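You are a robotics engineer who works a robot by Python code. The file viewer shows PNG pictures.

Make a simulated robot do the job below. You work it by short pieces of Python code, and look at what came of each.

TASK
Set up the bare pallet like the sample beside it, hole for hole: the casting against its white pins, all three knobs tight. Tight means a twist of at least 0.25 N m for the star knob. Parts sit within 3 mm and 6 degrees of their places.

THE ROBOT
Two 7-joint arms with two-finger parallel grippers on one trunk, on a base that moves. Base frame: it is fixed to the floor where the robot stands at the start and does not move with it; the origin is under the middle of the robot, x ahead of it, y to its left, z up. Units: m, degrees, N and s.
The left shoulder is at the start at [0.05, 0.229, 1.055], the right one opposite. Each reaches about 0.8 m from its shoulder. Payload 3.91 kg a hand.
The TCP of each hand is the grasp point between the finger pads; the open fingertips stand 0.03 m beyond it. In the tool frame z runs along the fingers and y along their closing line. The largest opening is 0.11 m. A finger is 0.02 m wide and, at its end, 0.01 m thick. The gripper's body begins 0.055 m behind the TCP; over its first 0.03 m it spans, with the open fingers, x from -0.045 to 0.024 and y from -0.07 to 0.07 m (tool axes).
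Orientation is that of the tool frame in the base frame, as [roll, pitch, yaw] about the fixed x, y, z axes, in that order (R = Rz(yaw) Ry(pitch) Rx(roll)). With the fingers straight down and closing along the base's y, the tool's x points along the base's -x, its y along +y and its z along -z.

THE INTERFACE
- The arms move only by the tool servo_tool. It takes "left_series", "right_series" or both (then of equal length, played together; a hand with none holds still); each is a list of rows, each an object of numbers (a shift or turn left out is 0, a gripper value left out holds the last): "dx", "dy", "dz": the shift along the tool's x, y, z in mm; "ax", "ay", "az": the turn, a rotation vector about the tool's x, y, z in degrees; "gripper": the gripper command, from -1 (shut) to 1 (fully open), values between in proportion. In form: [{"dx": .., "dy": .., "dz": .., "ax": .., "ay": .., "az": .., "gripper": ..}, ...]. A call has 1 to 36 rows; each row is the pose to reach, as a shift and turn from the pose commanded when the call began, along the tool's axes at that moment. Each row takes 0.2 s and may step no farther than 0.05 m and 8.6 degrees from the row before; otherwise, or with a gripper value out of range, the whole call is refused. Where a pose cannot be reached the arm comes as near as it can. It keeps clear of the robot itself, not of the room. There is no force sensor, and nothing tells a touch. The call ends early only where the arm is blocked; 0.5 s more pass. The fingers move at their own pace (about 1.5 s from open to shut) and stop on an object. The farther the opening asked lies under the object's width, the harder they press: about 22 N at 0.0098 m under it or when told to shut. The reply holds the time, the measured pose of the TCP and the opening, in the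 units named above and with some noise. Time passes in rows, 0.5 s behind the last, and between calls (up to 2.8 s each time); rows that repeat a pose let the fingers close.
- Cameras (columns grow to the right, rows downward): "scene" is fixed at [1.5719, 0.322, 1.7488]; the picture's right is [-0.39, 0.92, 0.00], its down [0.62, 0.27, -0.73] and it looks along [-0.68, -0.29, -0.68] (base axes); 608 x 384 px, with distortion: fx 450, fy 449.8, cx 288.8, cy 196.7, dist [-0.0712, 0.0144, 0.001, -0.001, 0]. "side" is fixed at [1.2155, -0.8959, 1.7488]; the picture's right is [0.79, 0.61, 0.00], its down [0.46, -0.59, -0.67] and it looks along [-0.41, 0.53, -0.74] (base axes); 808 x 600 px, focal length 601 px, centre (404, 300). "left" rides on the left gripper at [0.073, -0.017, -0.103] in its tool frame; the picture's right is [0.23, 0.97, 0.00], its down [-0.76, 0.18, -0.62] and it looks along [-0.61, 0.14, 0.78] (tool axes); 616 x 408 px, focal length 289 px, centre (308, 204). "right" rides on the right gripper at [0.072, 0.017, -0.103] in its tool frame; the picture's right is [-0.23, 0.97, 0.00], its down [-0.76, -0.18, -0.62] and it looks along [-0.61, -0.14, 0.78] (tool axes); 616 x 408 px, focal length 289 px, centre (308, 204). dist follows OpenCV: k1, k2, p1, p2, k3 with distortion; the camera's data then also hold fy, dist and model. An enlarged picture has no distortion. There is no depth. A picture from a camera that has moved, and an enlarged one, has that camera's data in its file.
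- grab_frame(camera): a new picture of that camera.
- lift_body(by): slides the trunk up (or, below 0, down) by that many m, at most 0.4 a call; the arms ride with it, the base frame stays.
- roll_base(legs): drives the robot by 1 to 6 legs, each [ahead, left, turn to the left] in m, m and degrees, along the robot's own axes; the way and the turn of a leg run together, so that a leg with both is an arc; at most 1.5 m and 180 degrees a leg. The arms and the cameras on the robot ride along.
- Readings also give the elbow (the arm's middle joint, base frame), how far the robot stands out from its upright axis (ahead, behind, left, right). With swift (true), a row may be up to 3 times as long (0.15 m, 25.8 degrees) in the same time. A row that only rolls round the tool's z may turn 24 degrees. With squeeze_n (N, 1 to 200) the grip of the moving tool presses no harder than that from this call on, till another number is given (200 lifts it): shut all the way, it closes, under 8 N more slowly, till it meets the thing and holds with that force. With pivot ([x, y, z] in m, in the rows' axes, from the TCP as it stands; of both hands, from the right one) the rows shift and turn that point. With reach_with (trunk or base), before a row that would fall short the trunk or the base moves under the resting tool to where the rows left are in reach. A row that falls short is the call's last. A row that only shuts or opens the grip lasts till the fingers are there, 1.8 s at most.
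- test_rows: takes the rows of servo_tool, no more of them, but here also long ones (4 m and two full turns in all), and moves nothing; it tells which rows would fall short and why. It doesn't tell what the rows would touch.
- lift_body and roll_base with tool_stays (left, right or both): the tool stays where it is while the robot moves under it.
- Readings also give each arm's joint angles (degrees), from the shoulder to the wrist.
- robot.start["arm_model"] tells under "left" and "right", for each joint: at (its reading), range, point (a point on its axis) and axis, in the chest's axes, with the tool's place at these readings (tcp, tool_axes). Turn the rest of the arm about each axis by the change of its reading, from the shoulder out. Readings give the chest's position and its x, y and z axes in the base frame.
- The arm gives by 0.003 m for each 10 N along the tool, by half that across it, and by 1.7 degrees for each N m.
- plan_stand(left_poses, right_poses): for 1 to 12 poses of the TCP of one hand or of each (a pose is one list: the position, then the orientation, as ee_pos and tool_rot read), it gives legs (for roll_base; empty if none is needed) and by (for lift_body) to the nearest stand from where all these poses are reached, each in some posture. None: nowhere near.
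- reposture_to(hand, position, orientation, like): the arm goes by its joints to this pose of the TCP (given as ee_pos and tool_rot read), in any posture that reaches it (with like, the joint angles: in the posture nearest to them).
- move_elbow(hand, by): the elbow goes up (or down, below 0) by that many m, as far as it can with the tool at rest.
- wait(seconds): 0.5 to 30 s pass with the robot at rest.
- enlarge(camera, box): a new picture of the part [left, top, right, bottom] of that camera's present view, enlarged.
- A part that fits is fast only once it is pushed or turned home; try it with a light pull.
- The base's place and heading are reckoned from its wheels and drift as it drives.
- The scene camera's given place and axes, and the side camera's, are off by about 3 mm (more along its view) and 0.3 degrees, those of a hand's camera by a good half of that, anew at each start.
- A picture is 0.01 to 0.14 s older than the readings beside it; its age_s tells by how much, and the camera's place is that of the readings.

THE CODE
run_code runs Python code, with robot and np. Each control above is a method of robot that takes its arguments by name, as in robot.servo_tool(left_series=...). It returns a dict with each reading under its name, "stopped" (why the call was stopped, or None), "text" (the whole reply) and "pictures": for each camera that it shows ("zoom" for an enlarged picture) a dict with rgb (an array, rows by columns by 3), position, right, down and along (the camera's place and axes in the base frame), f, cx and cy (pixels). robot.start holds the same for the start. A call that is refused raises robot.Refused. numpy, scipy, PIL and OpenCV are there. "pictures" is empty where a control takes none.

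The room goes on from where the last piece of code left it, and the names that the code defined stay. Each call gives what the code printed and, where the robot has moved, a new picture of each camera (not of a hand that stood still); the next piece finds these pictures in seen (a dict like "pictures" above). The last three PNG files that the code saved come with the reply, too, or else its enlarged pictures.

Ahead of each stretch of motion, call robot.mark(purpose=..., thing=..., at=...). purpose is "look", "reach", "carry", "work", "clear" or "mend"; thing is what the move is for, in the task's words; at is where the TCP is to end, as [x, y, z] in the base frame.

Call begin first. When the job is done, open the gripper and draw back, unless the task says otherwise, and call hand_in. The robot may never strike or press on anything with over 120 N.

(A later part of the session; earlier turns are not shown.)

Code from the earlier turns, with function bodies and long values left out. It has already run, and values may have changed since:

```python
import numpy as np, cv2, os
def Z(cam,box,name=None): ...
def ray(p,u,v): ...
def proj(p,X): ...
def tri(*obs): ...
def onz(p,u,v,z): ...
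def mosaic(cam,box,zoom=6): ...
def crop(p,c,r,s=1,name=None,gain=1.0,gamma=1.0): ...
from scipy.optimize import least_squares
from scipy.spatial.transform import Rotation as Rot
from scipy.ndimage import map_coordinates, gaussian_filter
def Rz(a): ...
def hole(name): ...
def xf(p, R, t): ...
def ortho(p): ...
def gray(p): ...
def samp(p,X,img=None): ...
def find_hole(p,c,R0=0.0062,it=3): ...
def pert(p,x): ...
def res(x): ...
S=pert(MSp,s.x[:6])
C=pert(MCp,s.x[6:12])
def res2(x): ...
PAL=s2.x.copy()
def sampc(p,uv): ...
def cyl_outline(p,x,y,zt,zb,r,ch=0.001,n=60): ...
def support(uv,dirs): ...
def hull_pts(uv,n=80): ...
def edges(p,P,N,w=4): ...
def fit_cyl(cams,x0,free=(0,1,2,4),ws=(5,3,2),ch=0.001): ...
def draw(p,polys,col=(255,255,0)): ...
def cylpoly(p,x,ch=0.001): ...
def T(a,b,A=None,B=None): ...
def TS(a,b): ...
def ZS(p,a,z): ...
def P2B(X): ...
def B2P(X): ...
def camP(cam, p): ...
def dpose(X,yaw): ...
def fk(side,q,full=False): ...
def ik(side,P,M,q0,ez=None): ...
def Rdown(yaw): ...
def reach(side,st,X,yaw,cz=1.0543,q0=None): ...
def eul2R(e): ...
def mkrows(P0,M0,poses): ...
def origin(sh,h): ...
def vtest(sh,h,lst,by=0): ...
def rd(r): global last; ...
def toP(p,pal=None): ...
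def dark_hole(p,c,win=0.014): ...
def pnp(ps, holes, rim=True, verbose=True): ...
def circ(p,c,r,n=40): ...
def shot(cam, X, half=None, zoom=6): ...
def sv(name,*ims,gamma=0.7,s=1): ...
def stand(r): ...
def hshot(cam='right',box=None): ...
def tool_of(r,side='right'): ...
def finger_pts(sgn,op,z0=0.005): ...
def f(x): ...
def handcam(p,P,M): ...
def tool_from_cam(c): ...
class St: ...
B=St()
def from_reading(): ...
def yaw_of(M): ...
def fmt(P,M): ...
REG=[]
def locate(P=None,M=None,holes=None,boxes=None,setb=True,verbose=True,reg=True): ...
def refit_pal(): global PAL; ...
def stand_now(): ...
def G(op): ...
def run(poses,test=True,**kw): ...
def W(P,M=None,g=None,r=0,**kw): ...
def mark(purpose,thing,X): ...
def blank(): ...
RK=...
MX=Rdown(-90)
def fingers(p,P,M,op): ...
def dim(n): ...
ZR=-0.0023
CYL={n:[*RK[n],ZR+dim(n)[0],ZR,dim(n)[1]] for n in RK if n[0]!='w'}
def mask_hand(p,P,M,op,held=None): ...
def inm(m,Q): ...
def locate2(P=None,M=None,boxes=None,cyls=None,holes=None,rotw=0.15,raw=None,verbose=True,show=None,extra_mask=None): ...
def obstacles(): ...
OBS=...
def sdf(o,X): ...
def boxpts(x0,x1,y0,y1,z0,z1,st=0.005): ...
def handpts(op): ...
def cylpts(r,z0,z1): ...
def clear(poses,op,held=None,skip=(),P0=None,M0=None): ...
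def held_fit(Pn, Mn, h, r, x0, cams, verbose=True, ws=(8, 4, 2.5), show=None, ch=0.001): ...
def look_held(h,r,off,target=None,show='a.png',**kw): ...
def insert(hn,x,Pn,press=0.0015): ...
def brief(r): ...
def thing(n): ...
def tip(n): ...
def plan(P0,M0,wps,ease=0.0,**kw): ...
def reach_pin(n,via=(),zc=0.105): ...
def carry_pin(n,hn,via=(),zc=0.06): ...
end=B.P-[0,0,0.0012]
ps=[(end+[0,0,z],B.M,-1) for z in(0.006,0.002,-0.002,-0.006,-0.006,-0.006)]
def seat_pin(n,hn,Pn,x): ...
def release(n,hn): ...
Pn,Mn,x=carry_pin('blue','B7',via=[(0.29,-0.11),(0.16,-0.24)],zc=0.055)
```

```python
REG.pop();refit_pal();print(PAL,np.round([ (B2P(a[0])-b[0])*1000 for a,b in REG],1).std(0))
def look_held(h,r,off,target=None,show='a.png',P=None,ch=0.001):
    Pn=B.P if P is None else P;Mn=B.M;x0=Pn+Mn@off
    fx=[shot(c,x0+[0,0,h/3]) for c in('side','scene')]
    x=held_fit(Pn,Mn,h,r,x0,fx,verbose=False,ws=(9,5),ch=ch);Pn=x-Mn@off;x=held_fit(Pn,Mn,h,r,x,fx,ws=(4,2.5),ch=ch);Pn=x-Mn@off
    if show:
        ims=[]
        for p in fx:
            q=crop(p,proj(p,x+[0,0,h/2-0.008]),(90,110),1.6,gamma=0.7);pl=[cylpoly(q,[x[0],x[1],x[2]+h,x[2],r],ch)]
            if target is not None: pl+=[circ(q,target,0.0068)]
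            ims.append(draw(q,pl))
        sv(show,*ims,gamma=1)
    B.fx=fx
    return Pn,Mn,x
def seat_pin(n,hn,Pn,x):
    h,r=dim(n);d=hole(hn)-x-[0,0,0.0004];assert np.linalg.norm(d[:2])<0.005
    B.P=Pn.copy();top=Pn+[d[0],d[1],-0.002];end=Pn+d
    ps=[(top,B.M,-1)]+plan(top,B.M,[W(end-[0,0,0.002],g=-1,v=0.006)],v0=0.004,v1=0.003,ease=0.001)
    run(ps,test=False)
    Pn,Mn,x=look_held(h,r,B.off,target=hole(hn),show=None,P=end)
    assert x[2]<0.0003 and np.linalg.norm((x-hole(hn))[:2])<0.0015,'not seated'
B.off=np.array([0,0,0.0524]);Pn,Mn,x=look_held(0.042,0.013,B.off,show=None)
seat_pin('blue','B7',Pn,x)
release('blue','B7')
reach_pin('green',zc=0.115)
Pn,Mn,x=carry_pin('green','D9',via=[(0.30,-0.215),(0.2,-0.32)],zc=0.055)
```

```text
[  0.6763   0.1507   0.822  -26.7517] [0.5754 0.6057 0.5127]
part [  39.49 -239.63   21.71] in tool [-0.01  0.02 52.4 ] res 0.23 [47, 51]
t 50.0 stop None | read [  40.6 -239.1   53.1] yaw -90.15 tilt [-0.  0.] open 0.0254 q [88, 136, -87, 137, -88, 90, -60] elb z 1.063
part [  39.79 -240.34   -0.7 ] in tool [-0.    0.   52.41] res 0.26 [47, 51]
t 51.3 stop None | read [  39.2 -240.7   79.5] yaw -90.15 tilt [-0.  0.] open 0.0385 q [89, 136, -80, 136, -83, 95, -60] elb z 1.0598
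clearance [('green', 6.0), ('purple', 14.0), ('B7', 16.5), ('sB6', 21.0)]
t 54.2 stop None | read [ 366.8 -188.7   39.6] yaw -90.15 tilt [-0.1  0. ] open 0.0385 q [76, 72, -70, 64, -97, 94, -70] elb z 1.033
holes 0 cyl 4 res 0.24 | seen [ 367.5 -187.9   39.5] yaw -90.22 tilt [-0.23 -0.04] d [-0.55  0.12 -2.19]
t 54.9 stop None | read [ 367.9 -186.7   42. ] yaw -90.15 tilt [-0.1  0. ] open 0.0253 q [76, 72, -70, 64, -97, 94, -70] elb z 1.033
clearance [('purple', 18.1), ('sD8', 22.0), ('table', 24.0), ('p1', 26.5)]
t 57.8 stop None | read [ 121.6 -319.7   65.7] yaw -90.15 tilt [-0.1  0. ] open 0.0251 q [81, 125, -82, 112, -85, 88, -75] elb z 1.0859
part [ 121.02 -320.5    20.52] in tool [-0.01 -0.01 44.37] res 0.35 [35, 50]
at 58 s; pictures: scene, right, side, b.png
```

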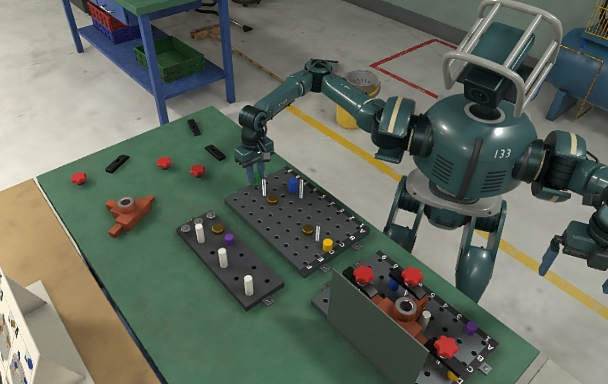

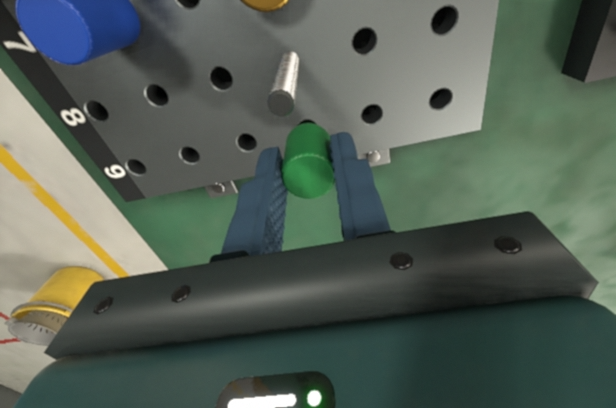

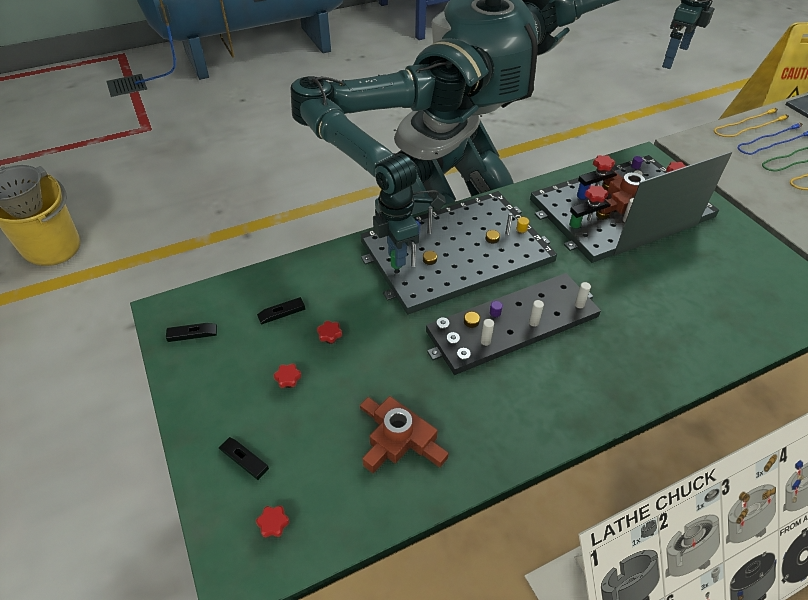

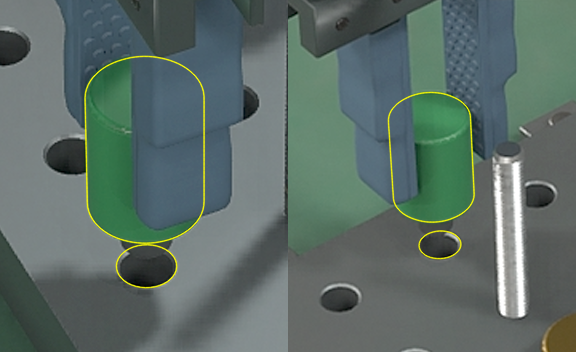

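```python
seat_pin('green','D9',Pn,x)
release('green','D9')
reach_pin('p3',via=[(0.25,-0.19,0.115)],zc=0.11)
Pn,Mn,x=carry_pin('p3','C4',via=[(0.2,-0.11)],zc=0.045)
```

```text
t 59.2 stop None | read [ 118.9 -321.2   44.2] yaw -90.15 tilt [0.1 0.2] open 0.0251 q [81, 126, -86, 112, -86, 85, -75] elb z 1.0831
part [ 119.62 -320.37   -0.38] in tool [ 0.    0.03 44.37] res 0.35 [35, 50]
t 60.5 stop None | read [ 119.2 -321.2   71.4] yaw -90.15 tilt [0.1 0.2] open 0.0383 q [80, 126, -80, 112, -84, 89, -75] elb z 1.0864
clearance [('p3', 5.8), ('sD8', 10.0), ('D9', 16.4), ('p2', 44.4)]
t 63.6 stop None | read [366.6 -20.8  64.6] yaw -90.15 tilt [-0.1 -0.2] open 0.0321 q [79, 55, -67, 68, -101, 100, -51] elb z 1.0247
holes 2 cyl 0 res 0.28 | seen [365.9 -19.8  63.5] yaw -90.07 tilt [-0.   -0.07] d [-2.05  0.22 -0.16]
t 64.3 stop None | read [369.6 -21.3  64.5] yaw -90.15 tilt [-0.1 -0.2] open 0.0192 q [79, 55, -67, 67, -102, 101, -51] elb z 1.0252
clearance [('D3', 21.0), ('table', 24.0), ('rack', 27.1), ('sD2', 61.5)]
t 67.1 stop None | read [  80.1 -121.4   87.5] yaw -90.15 tilt [-0.2 -0.2] open 0.019 q [76, 109, -68, 139, -80, 93, -30] elb z 1.0858
part [  81.33 -121.2    19.66] in tool [ 0.    0.   66.39] res 0.21 [52, 52]
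at 67 s; pictures: scene, right, side, b.png
```

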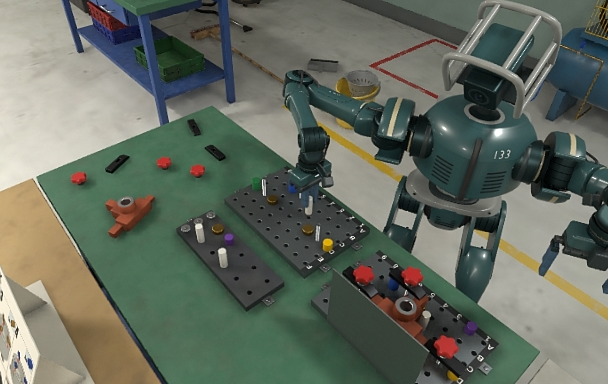

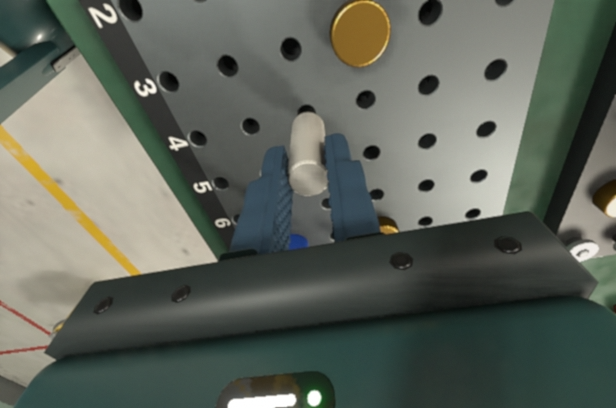

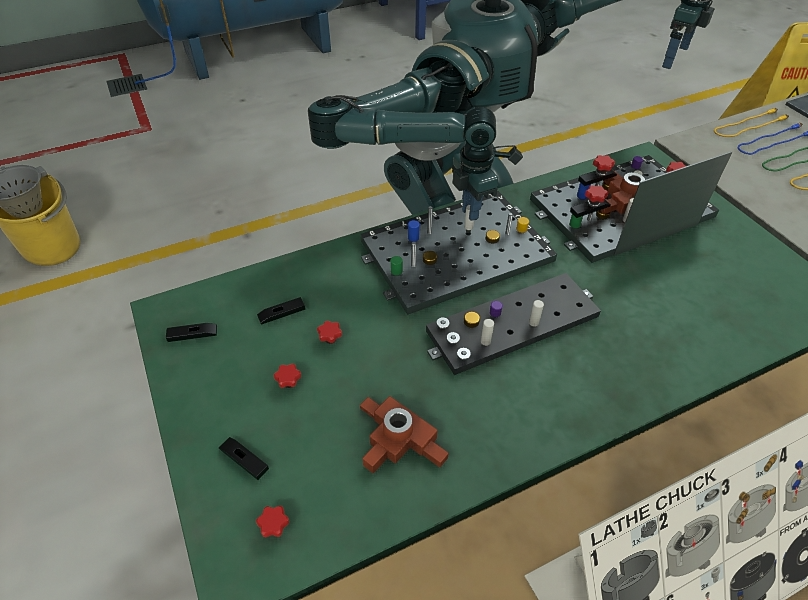

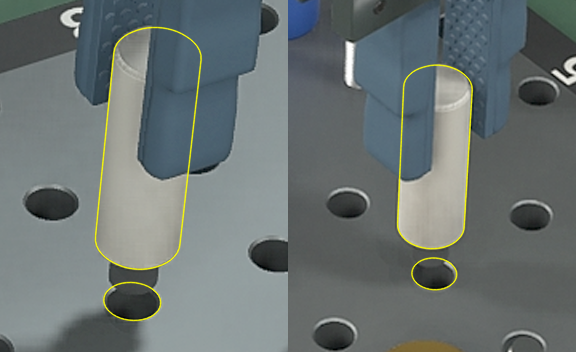

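```python
REG.pop()
def reach_pin(n,via=(),zc=0.105,dz=0.0):
    h,r=dim(n);op=2*r+0.012;tg=np.r_[RK[n],ZR+tip(n)+0.03]
    wps=[W([*B.P[:2],max(zc,B.P[2]+.005)],g=G(op),r=0.04)]+[W(v,r=0.06) for v in via]+[W([*RK[n],max(zc,h+0.07)],MX,r=0.04),W(tg+[0,0,dz])]
    ps=plan(B.P,B.M,wps,v0=0.02,v1=0.004,ease=0.001)
    assert clear(ps,op,skip=('rack',))>0.0035
    mark('reach',thing(n),tg);run(ps)
    Pn,Mn=locate2(rotw=0.08);REG.append((tool_of(last),(Pn,Mn)))
    assert np.abs(Pn-tg-[0,0,dz]).max()<0.005
    B.P=Pn.copy()
    run([(tg,B.M,G(2*r+0.006)),(tg,B.M,-1)] if np.linalg.norm(Pn-tg)>0.0006 else [(Pn,B.M,-1)],test=False)
    assert abs(last['right_opening']-2*r)<0.003
    B.off=np.array([0,0,B.P[2]-ZR+0.0004]);CYL.pop(n)
seat_pin('p3','C4',Pn,x)
release('p3','C4')
reach_pin('p2',zc=0.11)
Pn,Mn,x=carry_pin('p2','E4',zc=0.04)
```

```text
t 68.5 stop None | read [  78.2 -119.3   66.8] yaw -90.05 tilt [-0.  -0.2] open 0.019 q [74, 109, -71, 140, -84, 89, -30] elb z 1.0864
part [  79.68 -119.77   -0.54] in tool [-0.   -0.   66.41] res 0.14 [52, 52]
t 69.9 stop None | read [  79.9 -118.9   96.4] yaw -90.05 tilt [-0.  -0.2] open 0.0321 q [76, 109, -65, 140, -78, 94, -29] elb z 1.0846
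clearance [('p2', 5.7), ('C4', 15.3), ('purple', 44.0), ('table', 53.7)]
t 72.4 stop None | read [ 367.1 -130.6   64.5] yaw -90.05 tilt [-0.1 -0.2] open 0.0321 q [77, 67, -66, 67, -100, 100, -63] elb z 1.0289
holes 1 cyl 2 res 0.23 | seen [ 367.3 -132.5   63.2] yaw -90.13 tilt [ 0.02 -0.06] d [-0.71 -0.5  -0.48]
t 73.4 stop None | read [ 366.5 -130.7   65.6] yaw -90.05 tilt [-0.1 -0.3] open 0.0189 q [78, 67, -66, 67, -100, 100, -63] elb z 1.0296
clearance [('rack', 23.1), ('table', 24.0), ('D3', 31.4), ('purple', 41.3)]
t 75.8 stop None | read [ 160.4 -118.6   88.6] yaw -90.15 tilt [-0.1 -0.4] open 0.0189 q [72, 98, -64, 123, -84, 96, -35] elb z 1.0664
part [ 160.55 -119.79   20.26] in tool [-0.    0.01 66.39] res 0.14 [52, 53]
at 76 s; pictures: scene, right, side, b.png
```

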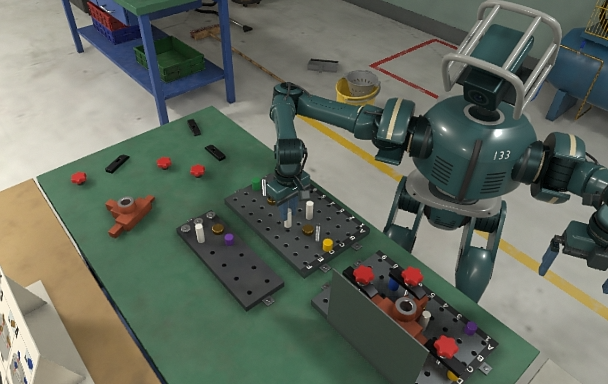

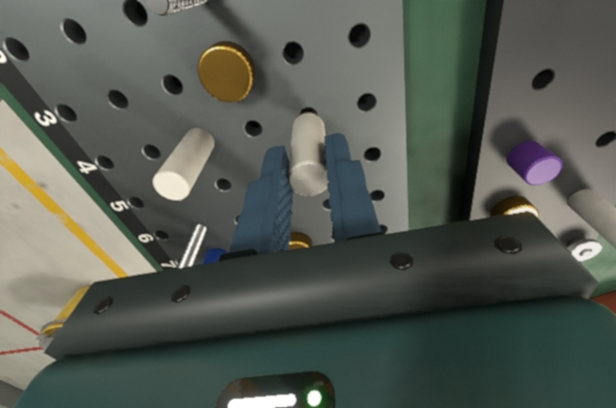

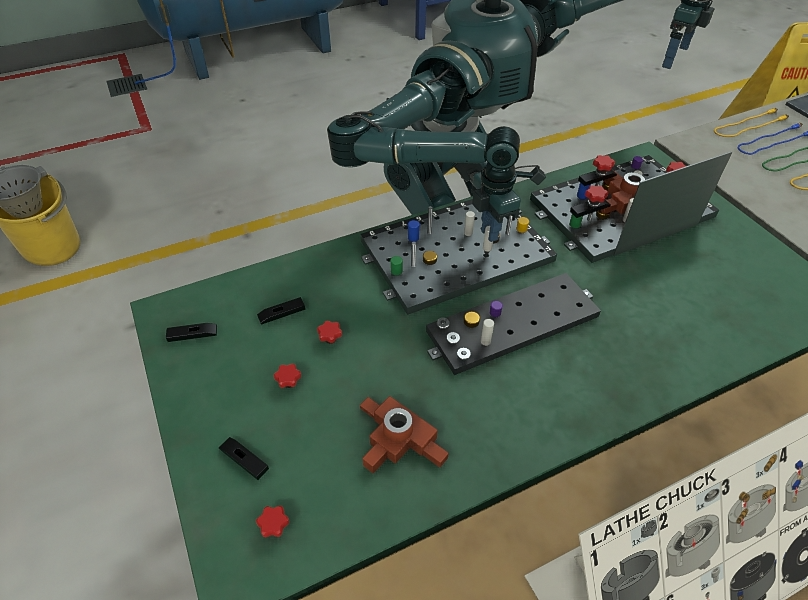

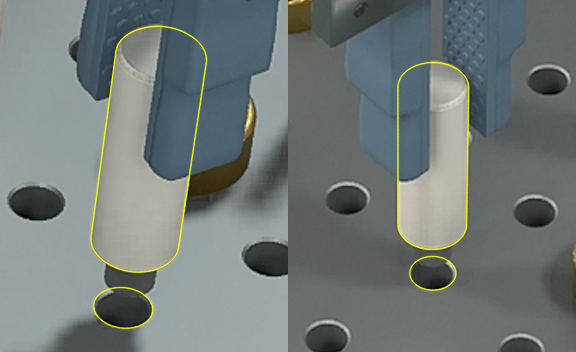

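```python
seat_pin('p2','E4',Pn,x)
release('p2','E4')
reach_pin('p1',zc=0.11)
Pn,Mn,x=carry_pin('p1','E6',zc=0.05)
```

```text
t 77.2 stop None | read [ 160.6 -118.9   67.2] yaw -90.15 tilt [-0.  -0.4] open 0.0189 q [70, 98, -66, 124, -86, 92, -35] elb z 1.0678
part [ 160.1  -120.     -0.54] in tool [-0.  -0.  66.4] res 0.12 [52, 52]
t 78.6 stop None | read [ 160.  -117.9   98.5] yaw -90.25 tilt [ 0.1 -0.2] open 0.0324 q [72, 97, -62, 123, -83, 98, -35] elb z 1.0667
clearance [('p1', 5.8), ('E4', 15.3), ('r1', 25.6), ('w2', 40.9)]
t 80.9 stop None | read [ 366.7 -242.5   67. ] yaw -90.25 tilt [-0.  -0.3] open 0.0324 q [73, 74, -61, 58, -101, 99, -79] elb z 1.0376
holes 3 cyl 5 res 0.58 | seen [ 367.  -242.3   65.9] yaw -90.27 tilt [-0.04 -0.48] d [-1.05  1.73  2.23]
t 81.5 stop None | read [ 368.3 -243.8   64.7] yaw -90.15 tilt [-0.  -0.2] open 0.0192 q [73, 73, -61, 57, -102, 98, -80] elb z 1.0379
clearance [('r1', 22.3), ('table', 24.0), ('purple', 28.1), ('rack', 28.7)]
t 83.9 stop None | read [ 158.4 -201.2   86.8] yaw -90.15 tilt [-0.  -0.1] open 0.0192 q [72, 110, -68, 118, -82, 92, -52] elb z 1.0904
part [ 159.86 -201.41   20.06] in tool [ 0.01  0.01 66.36] res 0.18 [50, 54]
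at 84 s; pictures: scene, right, side, b.png
```

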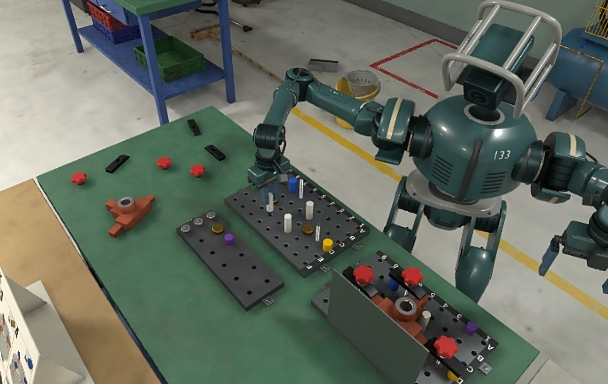

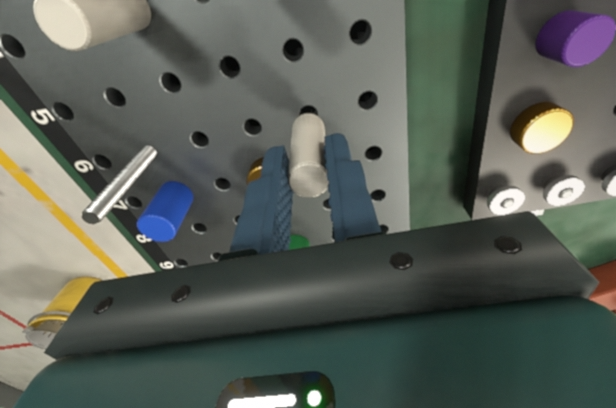

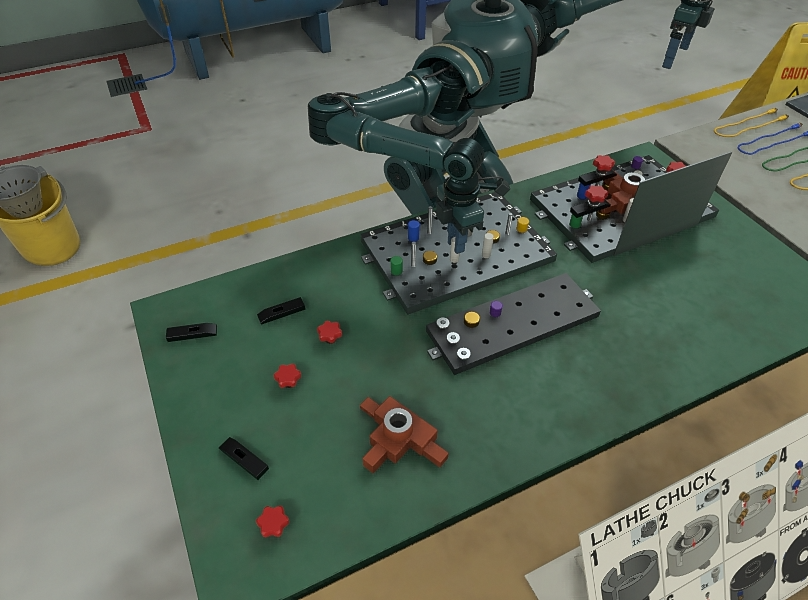

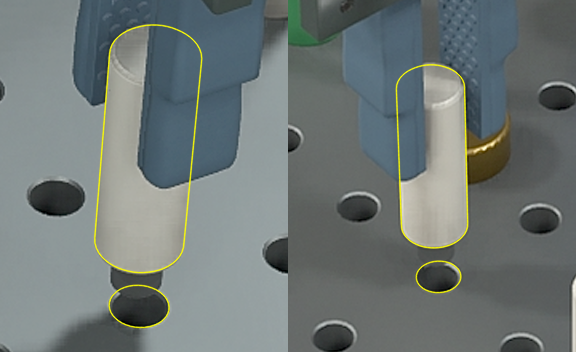

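```python
seat_pin('p1','E6',Pn,x)
h,r_=dim('p1');CYL['E6']=[*hole('E6')[:2],h-0.0003,-0.0003,r_];g=G(0.032)
top=np.r_[B.P[:2],0.14];mark('clear','white pin',top)
run([(B.P,B.M,g)]+plan(B.P,B.M,[W(top,g=g)],v0=0.012),test=False)
refit_pal();print(stand_now())
def drive(X,Y,h,what):
    o,h0,_=stand_now();t=h-h0
    d=Rz(-(h0+t/2))@np.array([X-o[0],Y-o[1],0])/np.sinc(t/2/180)
    end=np.array([X,Y,0])+Rz(t)@(B.P-[o[0],o[1],0]);mark(*what,end)
    r=rd(robot.roll_base(legs=[[float(d[0]),float(d[1]),float(t)]]));brief(r)
    REG.clear();B.P,M=from_reading();B.M=Rz(yaw_of(M)-yaw_of(B.M))@B.M;print(stand_now())
drive(-0.313,-0.35,55,('reach','the last gold pad and the casting'))
```

```text
t 85.3 stop None | read [ 160.2 -198.2   66.6] yaw -90.15 tilt [-0.2 -0.1] open 0.0192 q [70, 110, -71, 118, -84, 88, -52] elb z 1.0921
part [ 160.47 -199.82   -0.52] in tool [-0.    0.   66.39] res 0.13 [51, 54]
t 87.0 stop None | read [ 159.8 -198.5  138.1] yaw -90.15 tilt [-0.1 -0.1] open 0.0324 q [75, 108, -60, 116, -79, 102, -51] elb z 1.0824
(array([-0.311,  0.11 ,  0.232]), np.float64(28.4), array([-0.158, -0.068,  0.232]))
t 90.7 stop None | read [ 243.3 -412.7  137.8] yaw -63.16 tilt [-0.13 -0.18] open 0.0324 q [75, 108, -60, 116, -79, 102, -51] elb z 1.0844
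(array([-0.318, -0.35 ,  0.232]), np.float64(55.4), array([-0.101, -0.439,  0.232]))
at 91 s; pictures: scene, right, left, side, 321_zoom.png, 322_zoom.png
```

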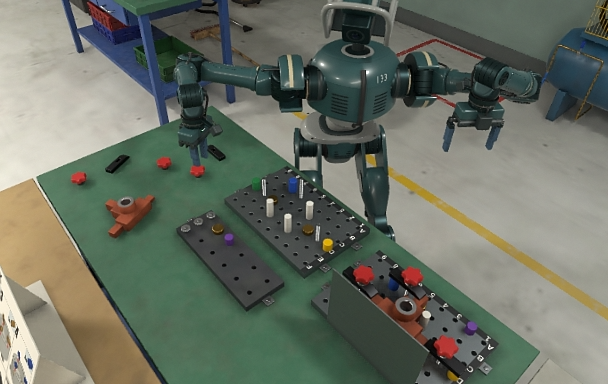

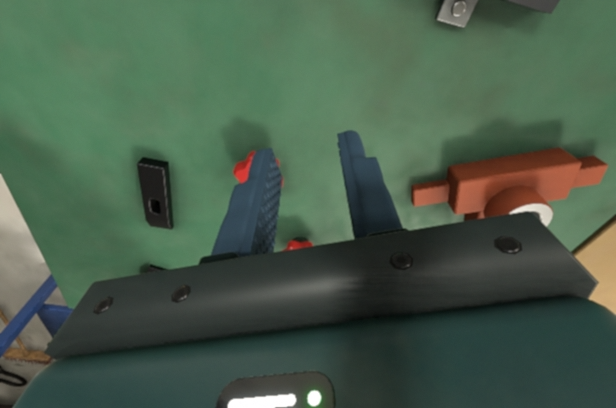

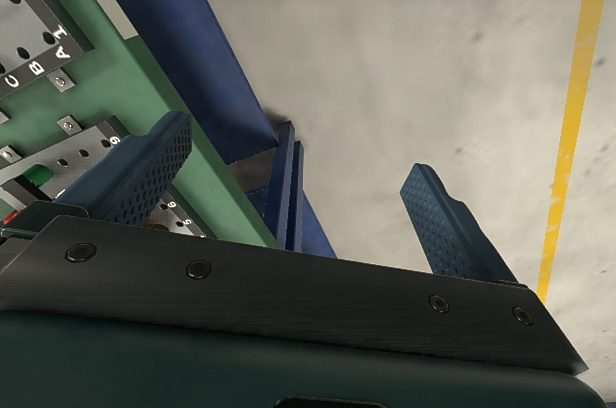

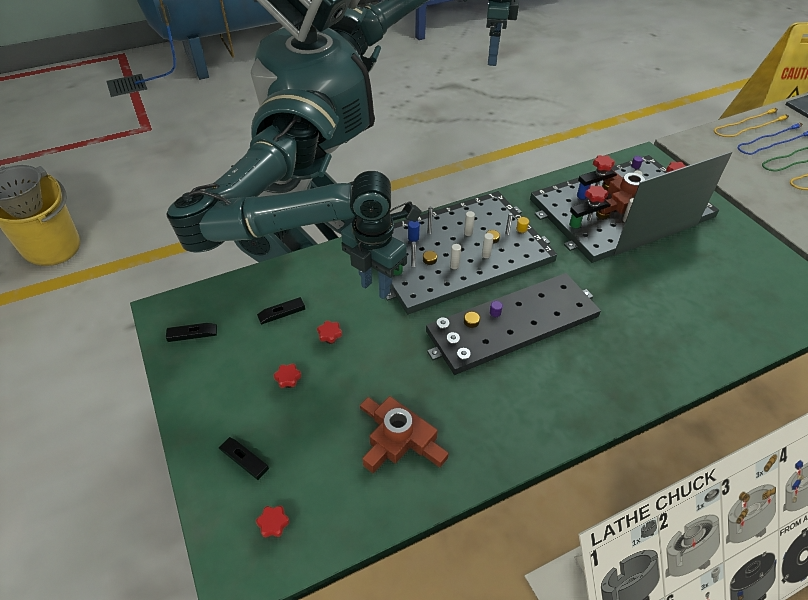

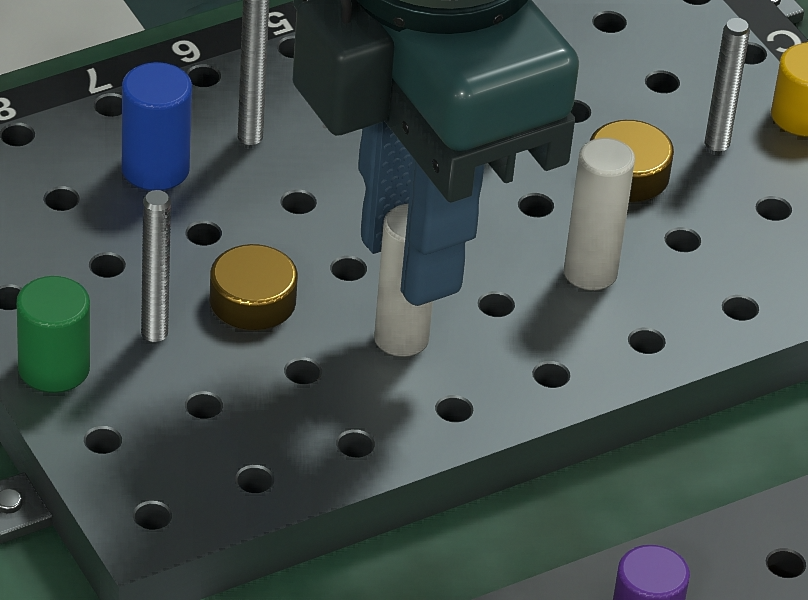

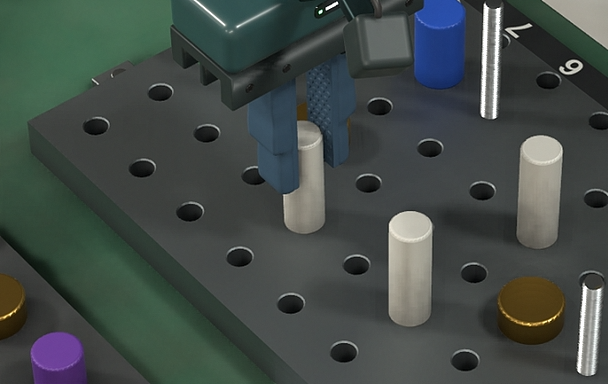

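```python
def finger_model(sg,op):
    # lower 24 mm of a finger: sharp on the pad's side, rounded on the back
    pts=[];rr=0.003
    for x in(-1,1):
        for z in(0.006,0.03): pts.append([x*0.0098,sg*op/2,z])
        for a in np.linspace(0,np.pi/2,5):
            for b in np.linspace(0,np.pi/2,4):
                pts.append([x*(0.0098-rr+rr*np.cos(a)*np.cos(b)),sg*(op/2+0.0098-rr+rr*np.sin(a)*np.cos(b)),0.03-rr+rr*np.sin(b)])
            pts.append([x*(0.0098-rr+rr*np.cos(a)),sg*(op/2+0.0098-rr+rr*np.sin(a)),0.006])
    return np.array(pts)
def blue(p):
    a=p['rgb'].astype(np.float32)+1;return ((a[...,2]/a[...,0]>1.35)&(a[...,2]/a[...,1]>1.12)&(a[...,2]/a[...,1]<1.6)&(a[...,1]/a[...,0]>1.15)).astype(np.float32)
def see_fingers(P=None,M=None,coarse=0.0,show=None,op=None,verbose=True):
    P=(B.P if P is None else P).copy();M=B.M if M is None else M;op=(last['right_opening'] if op is None else op)+0.001
    cams=[shot(c,P+M@[0,0,0.015]) for c in('side','scene')];P0=P.copy()
    def outline(p,P,sg,op):
        F=finger_model(sg,op);uv=proj(p,P+F@M.T);Q,N=hull_pts(uv,70)
        top=proj(p,P+F[F[:,2]<0.01]@M.T);low=proj(p,P+F[F[:,2]>0.02]@M.T)
        ok=support(low,N)>support(top,N)-0.6
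        m=np.zeros(p['rgb'].shape[:2],np.uint8)
        bxs=[(-.026,.026,-.073,.073,-.12,-.053),(-.047,.026,-.02,.02,-.11,-.053),(.04,.1,-.005,.045,-.13,-.08),(-.0115,.0115,sg*op/2,sg*(op/2+.019),-0.06,0.004)]
        if (p['position']-P)@M[:,1]*sg<0: bxs+=[(-.0115,.0115,-sg*(op/2-.001),-sg*(op/2+.019),-0.06,0.032)]
        for bx in bxs: cv2.fillConvexPoly(m,cv2.convexHull(proj(p,P+boxpts(*bx,1)@M.T).astype(np.int32)),1)
        ok&=inm(m,Q+N*2);return Q[ok],N[ok]
    if coarse:
        data=[]
        for p in cams:
            bl=gaussian_filter(blue(p),1.5);o=[outline(p,P,sg,op) for sg in(-1,1)];Q=np.vstack([a for a,b in o]);N=np.vstack([b for a,b in o]);data.append((p,bl,Q,N))
        g=np.arange(-coarse,coarse+1e-6,0.001);D=np.stack(np.meshgrid(g,g,np.arange(-.003,.0031,.001)),-1).reshape(-1,3);sc=np.zeros(len(D))
        for p,bl,Q,N in data:
            sh=proj(p,P+M@[0,0,.025]+D)-proj(p,P+M@[0,0,.025])
            for sgn in(-1,1):
                U=Q[None]+sh[:,None]+sgn*3*N[None];sc-=sgn*map_coordinates(bl,[U[...,1],U[...,0]],order=1).mean(1)
        P+=D[sc.argmax()]
    for w in(6,3,2):
        E=[]
        for p in cams:
            for sg in(-1,1):
                Q,N=outline(p,P,sg,op)
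                if len(Q)<4: continue
                Q,g=edges(p,Q,N,w);k_=g>0.004;E.append((p,sg,Q[k_],N[k_]))
        def f(v): return np.concatenate([support(proj(p,v[:3]+finger_model(sg,v[3])@M.T),N)-(Q*N).sum(1) for p,sg,Q,N in E]+[[(v[3]-op)/0.0005]])
        s=least_squares(f,np.r_[P,op],loss='cauchy',f_scale=0.6,x_scale=0.001);P=s.x[:3]
    if verbose: print('fingers',np.round(P*1000,2),'d',np.round((P-P0)*1000,2),'op',round(s.x[3]*1000,1),'res',np.median(np.abs(s.fun)).round(2),[len(e[2]) for e in E])
    if show:
        ims=[]
        for p in cams:
            q=crop(p,proj(p,P+M@[0,0,.02]),(130,100),1.6,gamma=0.7);ims.append(draw(q,[hull_pts(proj(q,P+finger_model(sg,s.x[3])@M.T))[0] for sg in(-1,1)]))
        sv(show,*ims,gamma=1)
    B.fx=cams
    return P
Pn=see_fingers(coarse=0.02,show='a.png')
```

```text
fingers [ 244.97 -421.09  137.37] d [ 1.66 -8.41 -0.44] op 34.5 res 0.28 [47, 35, 49, 45]
at 91 s; pictures: a.png
```

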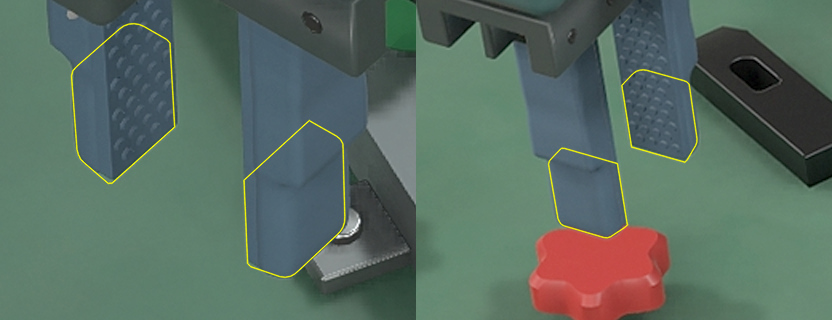

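```python
B.P=Pn.copy();REG.append((tool_of(last),(Pn,B.M)));refit_pal()
def reach_pin(n,via=(),zc=0.105,dz=0.0,rise=True):
    h,r=dim(n);op=2*r+0.012;tg=np.r_[RK[n],ZR+tip(n)+0.03]
    wps=([W([*B.P[:2],max(zc,B.P[2]+.005)],g=G(op),r=0.04)] if rise else [])+[W(v,r=0.06) for v in via]+[W([*RK[n],h+0.075],MX,g=G(op),r=0.04),W(tg+[0,0,dz])]
    ps=plan(B.P,B.M,wps,v0=0.02,v1=0.004,ease=0.001)
    assert clear(ps,op,skip=('rack',))>0.0035
    mark('reach',thing(n),tg);run(ps)
    Pf=see_fingers();Pn,Mn=locate2(P=Pf,M=B.M,rotw=0.15);REG.append((tool_of(last),(Pf,Mn)))
    assert np.abs(Pf-tg-[0,0,dz]).max()<0.005 and np.abs(Pf-Pn).max()<0.0015
    B.P=(Pf+Pn)/2;B.yaw_seen=yaw_of(Mn)
    run([(tg,B.M,G(2*r+0.006)),(tg,B.M,-1)] if np.linalg.norm(B.P-tg)>0.0006 else [(B.P,B.M,-1)],test=False)
    assert abs(last['right_opening']-2*r)<0.003
    B.off=np.array([0,0,B.P[2]-ZR+0.0004]);CYL.pop(n)
reach_pin('r1',dz=0.003,rise=False)
Pn,Mn,x=carry_pin('r1','B5',via=[(0.22,-0.16)],zc=0.048)
```

```text
clearance [('r1', 6.0), ('table', 23.7), ('w2', 35.3), ('w1', 36.0)]
t 92.8 stop None | read [ 312.7 -245.1   32.2] yaw -90.06 tilt [-0.3 -0.1] open 0.0442 q [68, 72, -63, 90, -97, 96, -18] elb z 1.0172
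fingers [ 313.65 -245.65   32.14] d [ 1.65 -1.65 -1.56] op 45.6 res 0.39 [27, 38, 10, 36]
holes 3 cyl 5 res 0.33 | seen [ 313.6 -245.6   33.3] yaw -90.43 tilt [-0.38 -0.12] d [-0.05  0.04  1.12]
t 93.5 stop None | read [ 311.9 -243.    30.6] yaw -90.06 tilt [-0.2  0. ] open 0.0311 q [68, 71, -63, 90, -97, 95, -18] elb z 1.0178
clearance [('E6', 13.4), ('C4', 14.4), ('E4', 14.7), ('sB6', 19.0)]
t 96.4 stop None | read [  38.  -159.    52.2] yaw -90.06 tilt [-0.2 -0.1] open 0.0311 q [78, 50, -74, 124, -92, 100, 38] elb z 1.0128
part [  39.42 -159.25   19.38] in tool [-0.02  0.05 33.37] res 0.37 [37, 36]
at 96 s; pictures: scene, right, side, b.png
```

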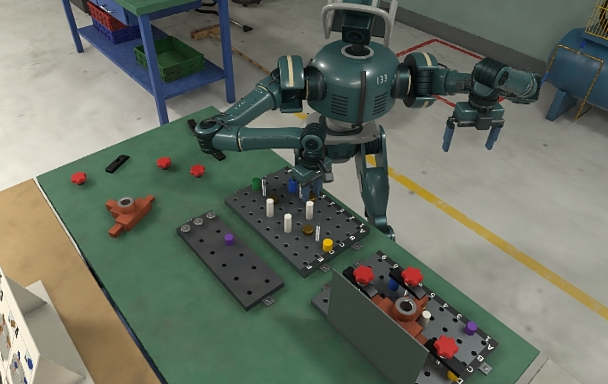

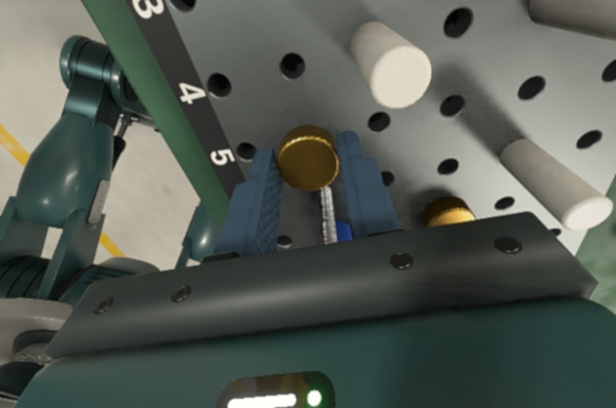

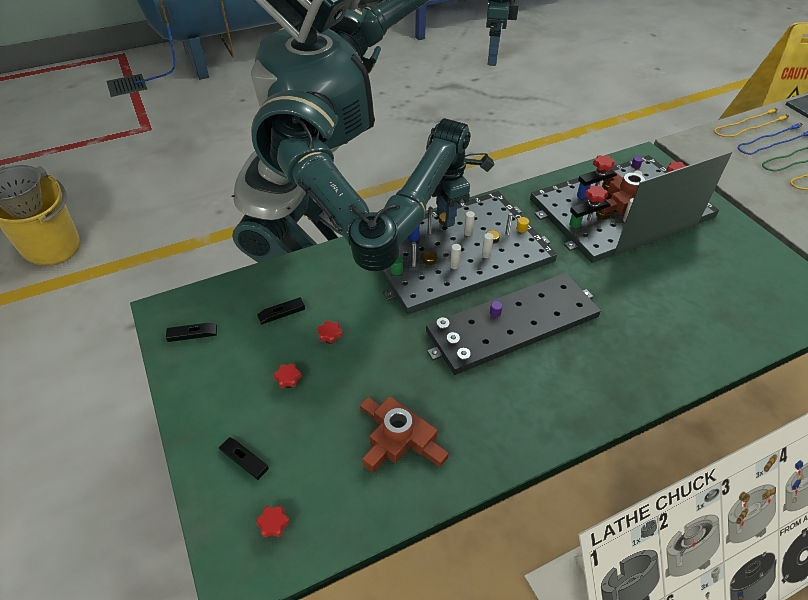

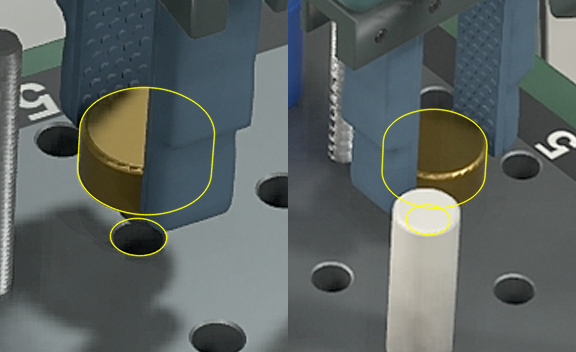

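```python
Ph,Mh=locate2(P=Pn,M=B.M,rotw=0.15,cyls=[CYL['C4'],CYL['E6']]);hc=handcam(hshot('right',[230,80,390,240]),Ph,Mh)
x=held_fit(Ph,Mh,0.014,0.016,x,B.fx+[hc],ws=(4,2.5));Pn=x-B.M@B.off
seat_pin('r1','B5',Pn,x)
release('r1','B5')
reach_pin('purple',via=[(0.2,-0.165,0.10)],zc=0.105,dz=0.002)
Pn,Mn,x=carry_pin('purple','A2',via=[(0.2,-0.075),(0.07,-0.075)],zc=0.05)
```

```text
holes 6 cyl 2 res 0.51 | seen [  39.1 -159.4   53.9] yaw -90.66 tilt [-0.22  0.07] d [-0.31 -0.11  1.13]
part [  38.84 -158.97   18.89] in tool [ 0.36 -0.14 35.02] res 0.42 [36, 36, 52]
t 97.8 stop None | read [  39.2 -159.4   33. ] yaw -89.86 tilt [-0.3 -0.5] open 0.0311 q [76, 50, -75, 124, -95, 98, 38] elb z 1.0052
part [  40.34 -159.61   -0.17] in tool [ 0.02  0.01 33.38] res 0.2 [37, 35]
t 99.1 stop None | read [  39.1 -158.5   53.5] yaw -89.96 tilt [0.1 0.1] open 0.0441 q [78, 50, -73, 124, -92, 100, 38] elb z 1.0137
clearance [('purple', 6.0), ('B5', 17.3), ('E6', 18.5), ('C4', 19.3)]
t 101.7 stop None | read [ 311.6 -186.5   37. ] yaw -89.96 tilt [0.1 0.1] open 0.0362 q [79, 62, -76, 82, -96, 94, -16] elb z 1.0285
fingers [ 312.69 -187.43   35.83] d [0.69 0.57 0.13] op 37.9 res 0.36 [36, 37, 35]
holes 4 cyl 2 res 0.46 | seen [ 312.8 -187.8   36.4] yaw -90.39 tilt [-0.19  0.13] d [ 0.14 -0.38  0.61]
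t 102.4 stop None | read [ 311.1 -187.3   34.4] yaw -89.86 tilt [-0.2 -0.3] open 0.0231 q [79, 62, -76, 82, -96, 94, -16] elb z 1.0328
clearance [('E4', 16.3), ('sD2', 17.9), ('D3', 20.3), ('table', 24.0)]
t 105.6 stop None | read [  0.5 -40.2  57.4] yaw -89.96 tilt [-0.2 -0.2] open 0.0229 q [86, 28, -82, 100, -92, 97, 38] elb z 1.0338
part [  1.28 -39.05  20.16] in tool [ 0.02  0.   36.49] res 0.39 [36, 37]
at 106 s; pictures: scene, right, side, b.png
```

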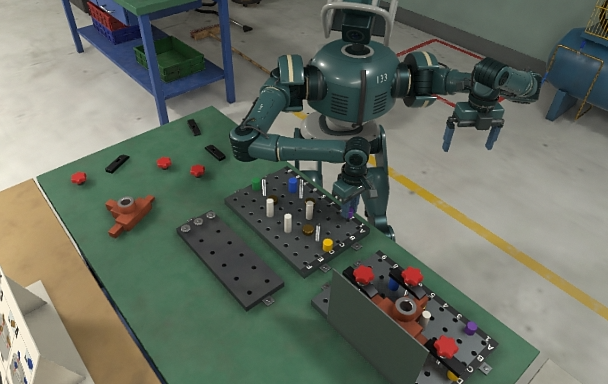

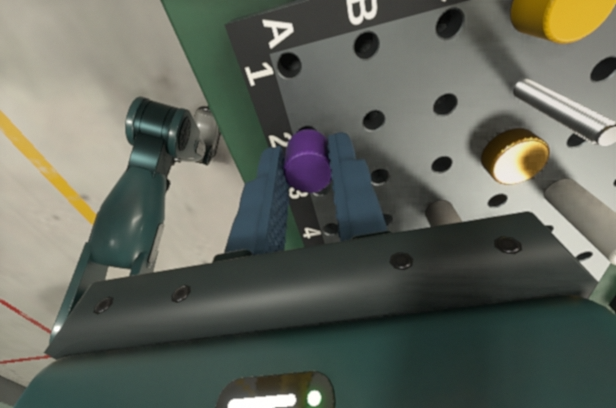

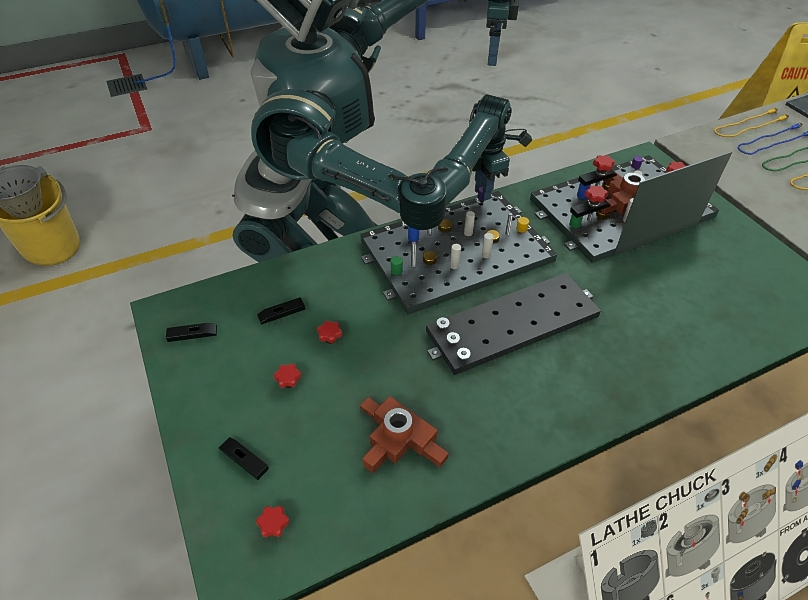

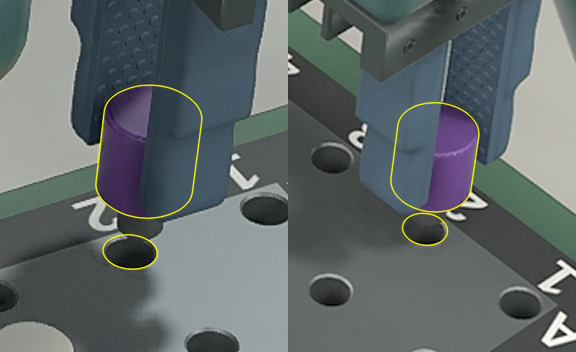

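```python
B.M=Rz(-0.25)@B.M
seat_pin('purple','A2',Pn,x)
release('purple','A2')
ZT=-0.022;OBS['table']=('b',[.3,-.16,ZT-0.05],[.35,.7,.05],0)
def rbox(x0,x1,y0,y1,z0,z1,r=0.002):
    d=np.array([[a,b,c] for a in(0,.5,1) for b in(0,.5,1) for c in(0,.5,1) if a+b+c>0]);d=d/np.linalg.norm(d,axis=1)[:,None]*r
    out=[]
    for sx,x in((-1,x0+r),(1,x1-r)):
        for sy,y in((-1,y0+r),(1,y1-r)):
            for sz,z in((-1,z0+r),(1,z1-r)): out.append(np.array([x,y,z])+d*[sx,sy,sz])
    return np.vstack(out)
def ring(r,z,n=48): th=np.linspace(0,2*np.pi,n,endpoint=False);return np.stack([r*np.cos(th),r*np.sin(th),0*th+z],-1)
CD=np.array([-4,42,56,-44,30,32,-81,12,93,0,24,58])/1000
def casting_parts(d=None):
    d=CD if d is None else d
    return [rbox(d[0],d[1],-d[2],d[2],0,d[5]),rbox(d[3],0.005,-d[4],d[4],0,d[5]),rbox(d[6],-.04,-d[7],d[7],0,.028),rbox(d[9],d[10],-d[8],-.05,0,.020),rbox(d[9],d[10],.05,d[8],0,.012),np.vstack([ring(.0235,d[11]),ring(.025,.032)])]
def poseR(x): return Rz(np.degrees(x[3]))@Rot.from_rotvec([x[4],x[5],0]).as_matrix()
def hand_mask(p,P,M,op,m=None):
    m=np.zeros(p['rgb'].shape[:2],np.uint8) if m is None else m
    bxs=[(-.026,.026,-.073,.073,-.13,-.053),(-.047,.026,-.02,.02,-.11,-.053),(.02,.1,-.005,.045,-.14,-.08),(-.04,.04,-.04,.04,-.24,-.1)]
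    for sg in(-1,1): bxs+=[(-.0105,.0105,sg*(op/2-.0005),sg*(op/2+.012),-0.002,.031),(-.0115,.0115,sg*(op/2-.0005),sg*(op/2+.019),-0.06,0.003)]
    for bx in bxs: cv2.fillConvexPoly(m,cv2.convexHull(proj(p,P+boxpts(*bx,1)@M.T).astype(np.int32)),1)
    return m
def fit_parts(cams,parts,x0,free=(0,1,2,3),ws=(8,4,2.5),masks=None,d0=None,feat=None,step=6,verbose=True,prior=None):
    """pose x=(x,y,z,yaw,rx,ry) of a union of convex parts, from its outline"""
    x=np.array(x0,float);free=list(free);d=None if d0 is None else np.array(d0,float)
    get=(lambda d:parts(d)) if callable(parts) else (lambda d:parts)
    for w in ws:
        E=[];PT=get(d)
        for ci,p in enumerate(cams):
            uvs=[proj(p,x[:3]+F@poseR(x).T) for F in PT];sil=np.zeros(p['rgb'].shape[:2],np.uint8)
            for uv in uvs: cv2.fillConvexPoly(sil,cv2.convexHull(np.round(uv-0.5).astype(np.int32)),1)
            if masks is not None: sil|=0
            for i,uv in enumerate(uvs):
                per=cv2.arcLength(cv2.convexHull(uv.astype(np.float32)),True);Q,N=hull_pts(uv,max(12,int(per/step)))
                ok=inm(sil,Q+N*2.5)&inm(sil,Q+N*(w+2))
                if masks is not None: ok&=inm(masks[ci],Q+N*3)&inm(masks[ci],Q-N*3)
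                if ok.sum()<2: continue
                Q,g=edges(p if feat is None else feat(p),Q[ok],N[ok],w);k_=g>(0.003 if feat is None else 0.008);E.append((p,i,Q[k_],N[ok][k_]))
        def f(v):
            y=x.copy();y[free]=v[:len(free)];dd=None if d is None else v[len(free):];PT=get(dd);R=poseR(y)
            r=[support(proj(p,y[:3]+PT[i]@R.T),N)-(Q*N).sum(1) for p,i,Q,N in E]
            if d is not None: r.append((dd-d0)/0.002)
            r.append((y-x0)/(np.array([.01,.01,.01,.1,.05,.05]) if prior is None else prior))
            return np.concatenate(r)
        s=least_squares(f,np.r_[x[free],[] if d is None else d],loss='cauchy',f_scale=0.6,x_scale='jac');x[free]=s.x[:len(free)]
        if d is not None: d=s.x[len(free):]
    if verbose: print('pose',np.round(x[:3]*1000,2),'deg',np.round(np.degrees(x[3:]),2),'res',np.median(np.abs(s.fun)).round(2),[sum(len(e[2]) for e in E if e[0] is p) for p in cams])
    return (x,d) if d is not None else x
def ptsover(p,parts,x): return [hull_pts(proj(p,x[:3]+F@poseR(x).T),150)[0] for F in parts]
cs=[crop(p,proj(p,[.474,-.482,0]),(330,270)) for p in(S,C)]
xc,CDf=fit_parts(cs,casting_parts,[.4737,-.4823,ZT,np.radians(115.45),0,0],d0=CD,ws=(8,5,3,2));print(np.round(CDf*1000,1))
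sv('a.png',*[draw(p,ptsover(p,casting_parts(CDf),xc)) for p in cs])
```

```text
t 107.0 stop None | read [ -2.  -41.1  36.2] yaw -89.86 tilt [-0.2 -0.2] open 0.0229 q [84, 28, -83, 101, -94, 95, 38] elb z 1.0262
part [ -0.24 -39.8   -0.77] in tool [ 0.02  0.02 36.35] res 0.25 [35, 37]
t 108.3 stop None | read [ -0.9 -41.   61.7] yaw -89.96 tilt [-0.2 -0.3] open 0.0359 q [86, 28, -81, 101, -92, 97, 38] elb z 1.0372
pose [ 473.66 -482.59  -21.87] deg [114.99   0.     0.  ] res 0.13 [327, 172]
[ -2.4  41.6  54.6 -42.4  29.3  31.8 -79.8  12.   92.    0.3  24.2  57.8]
at 108 s; pictures: scene, right, side, a.png
```

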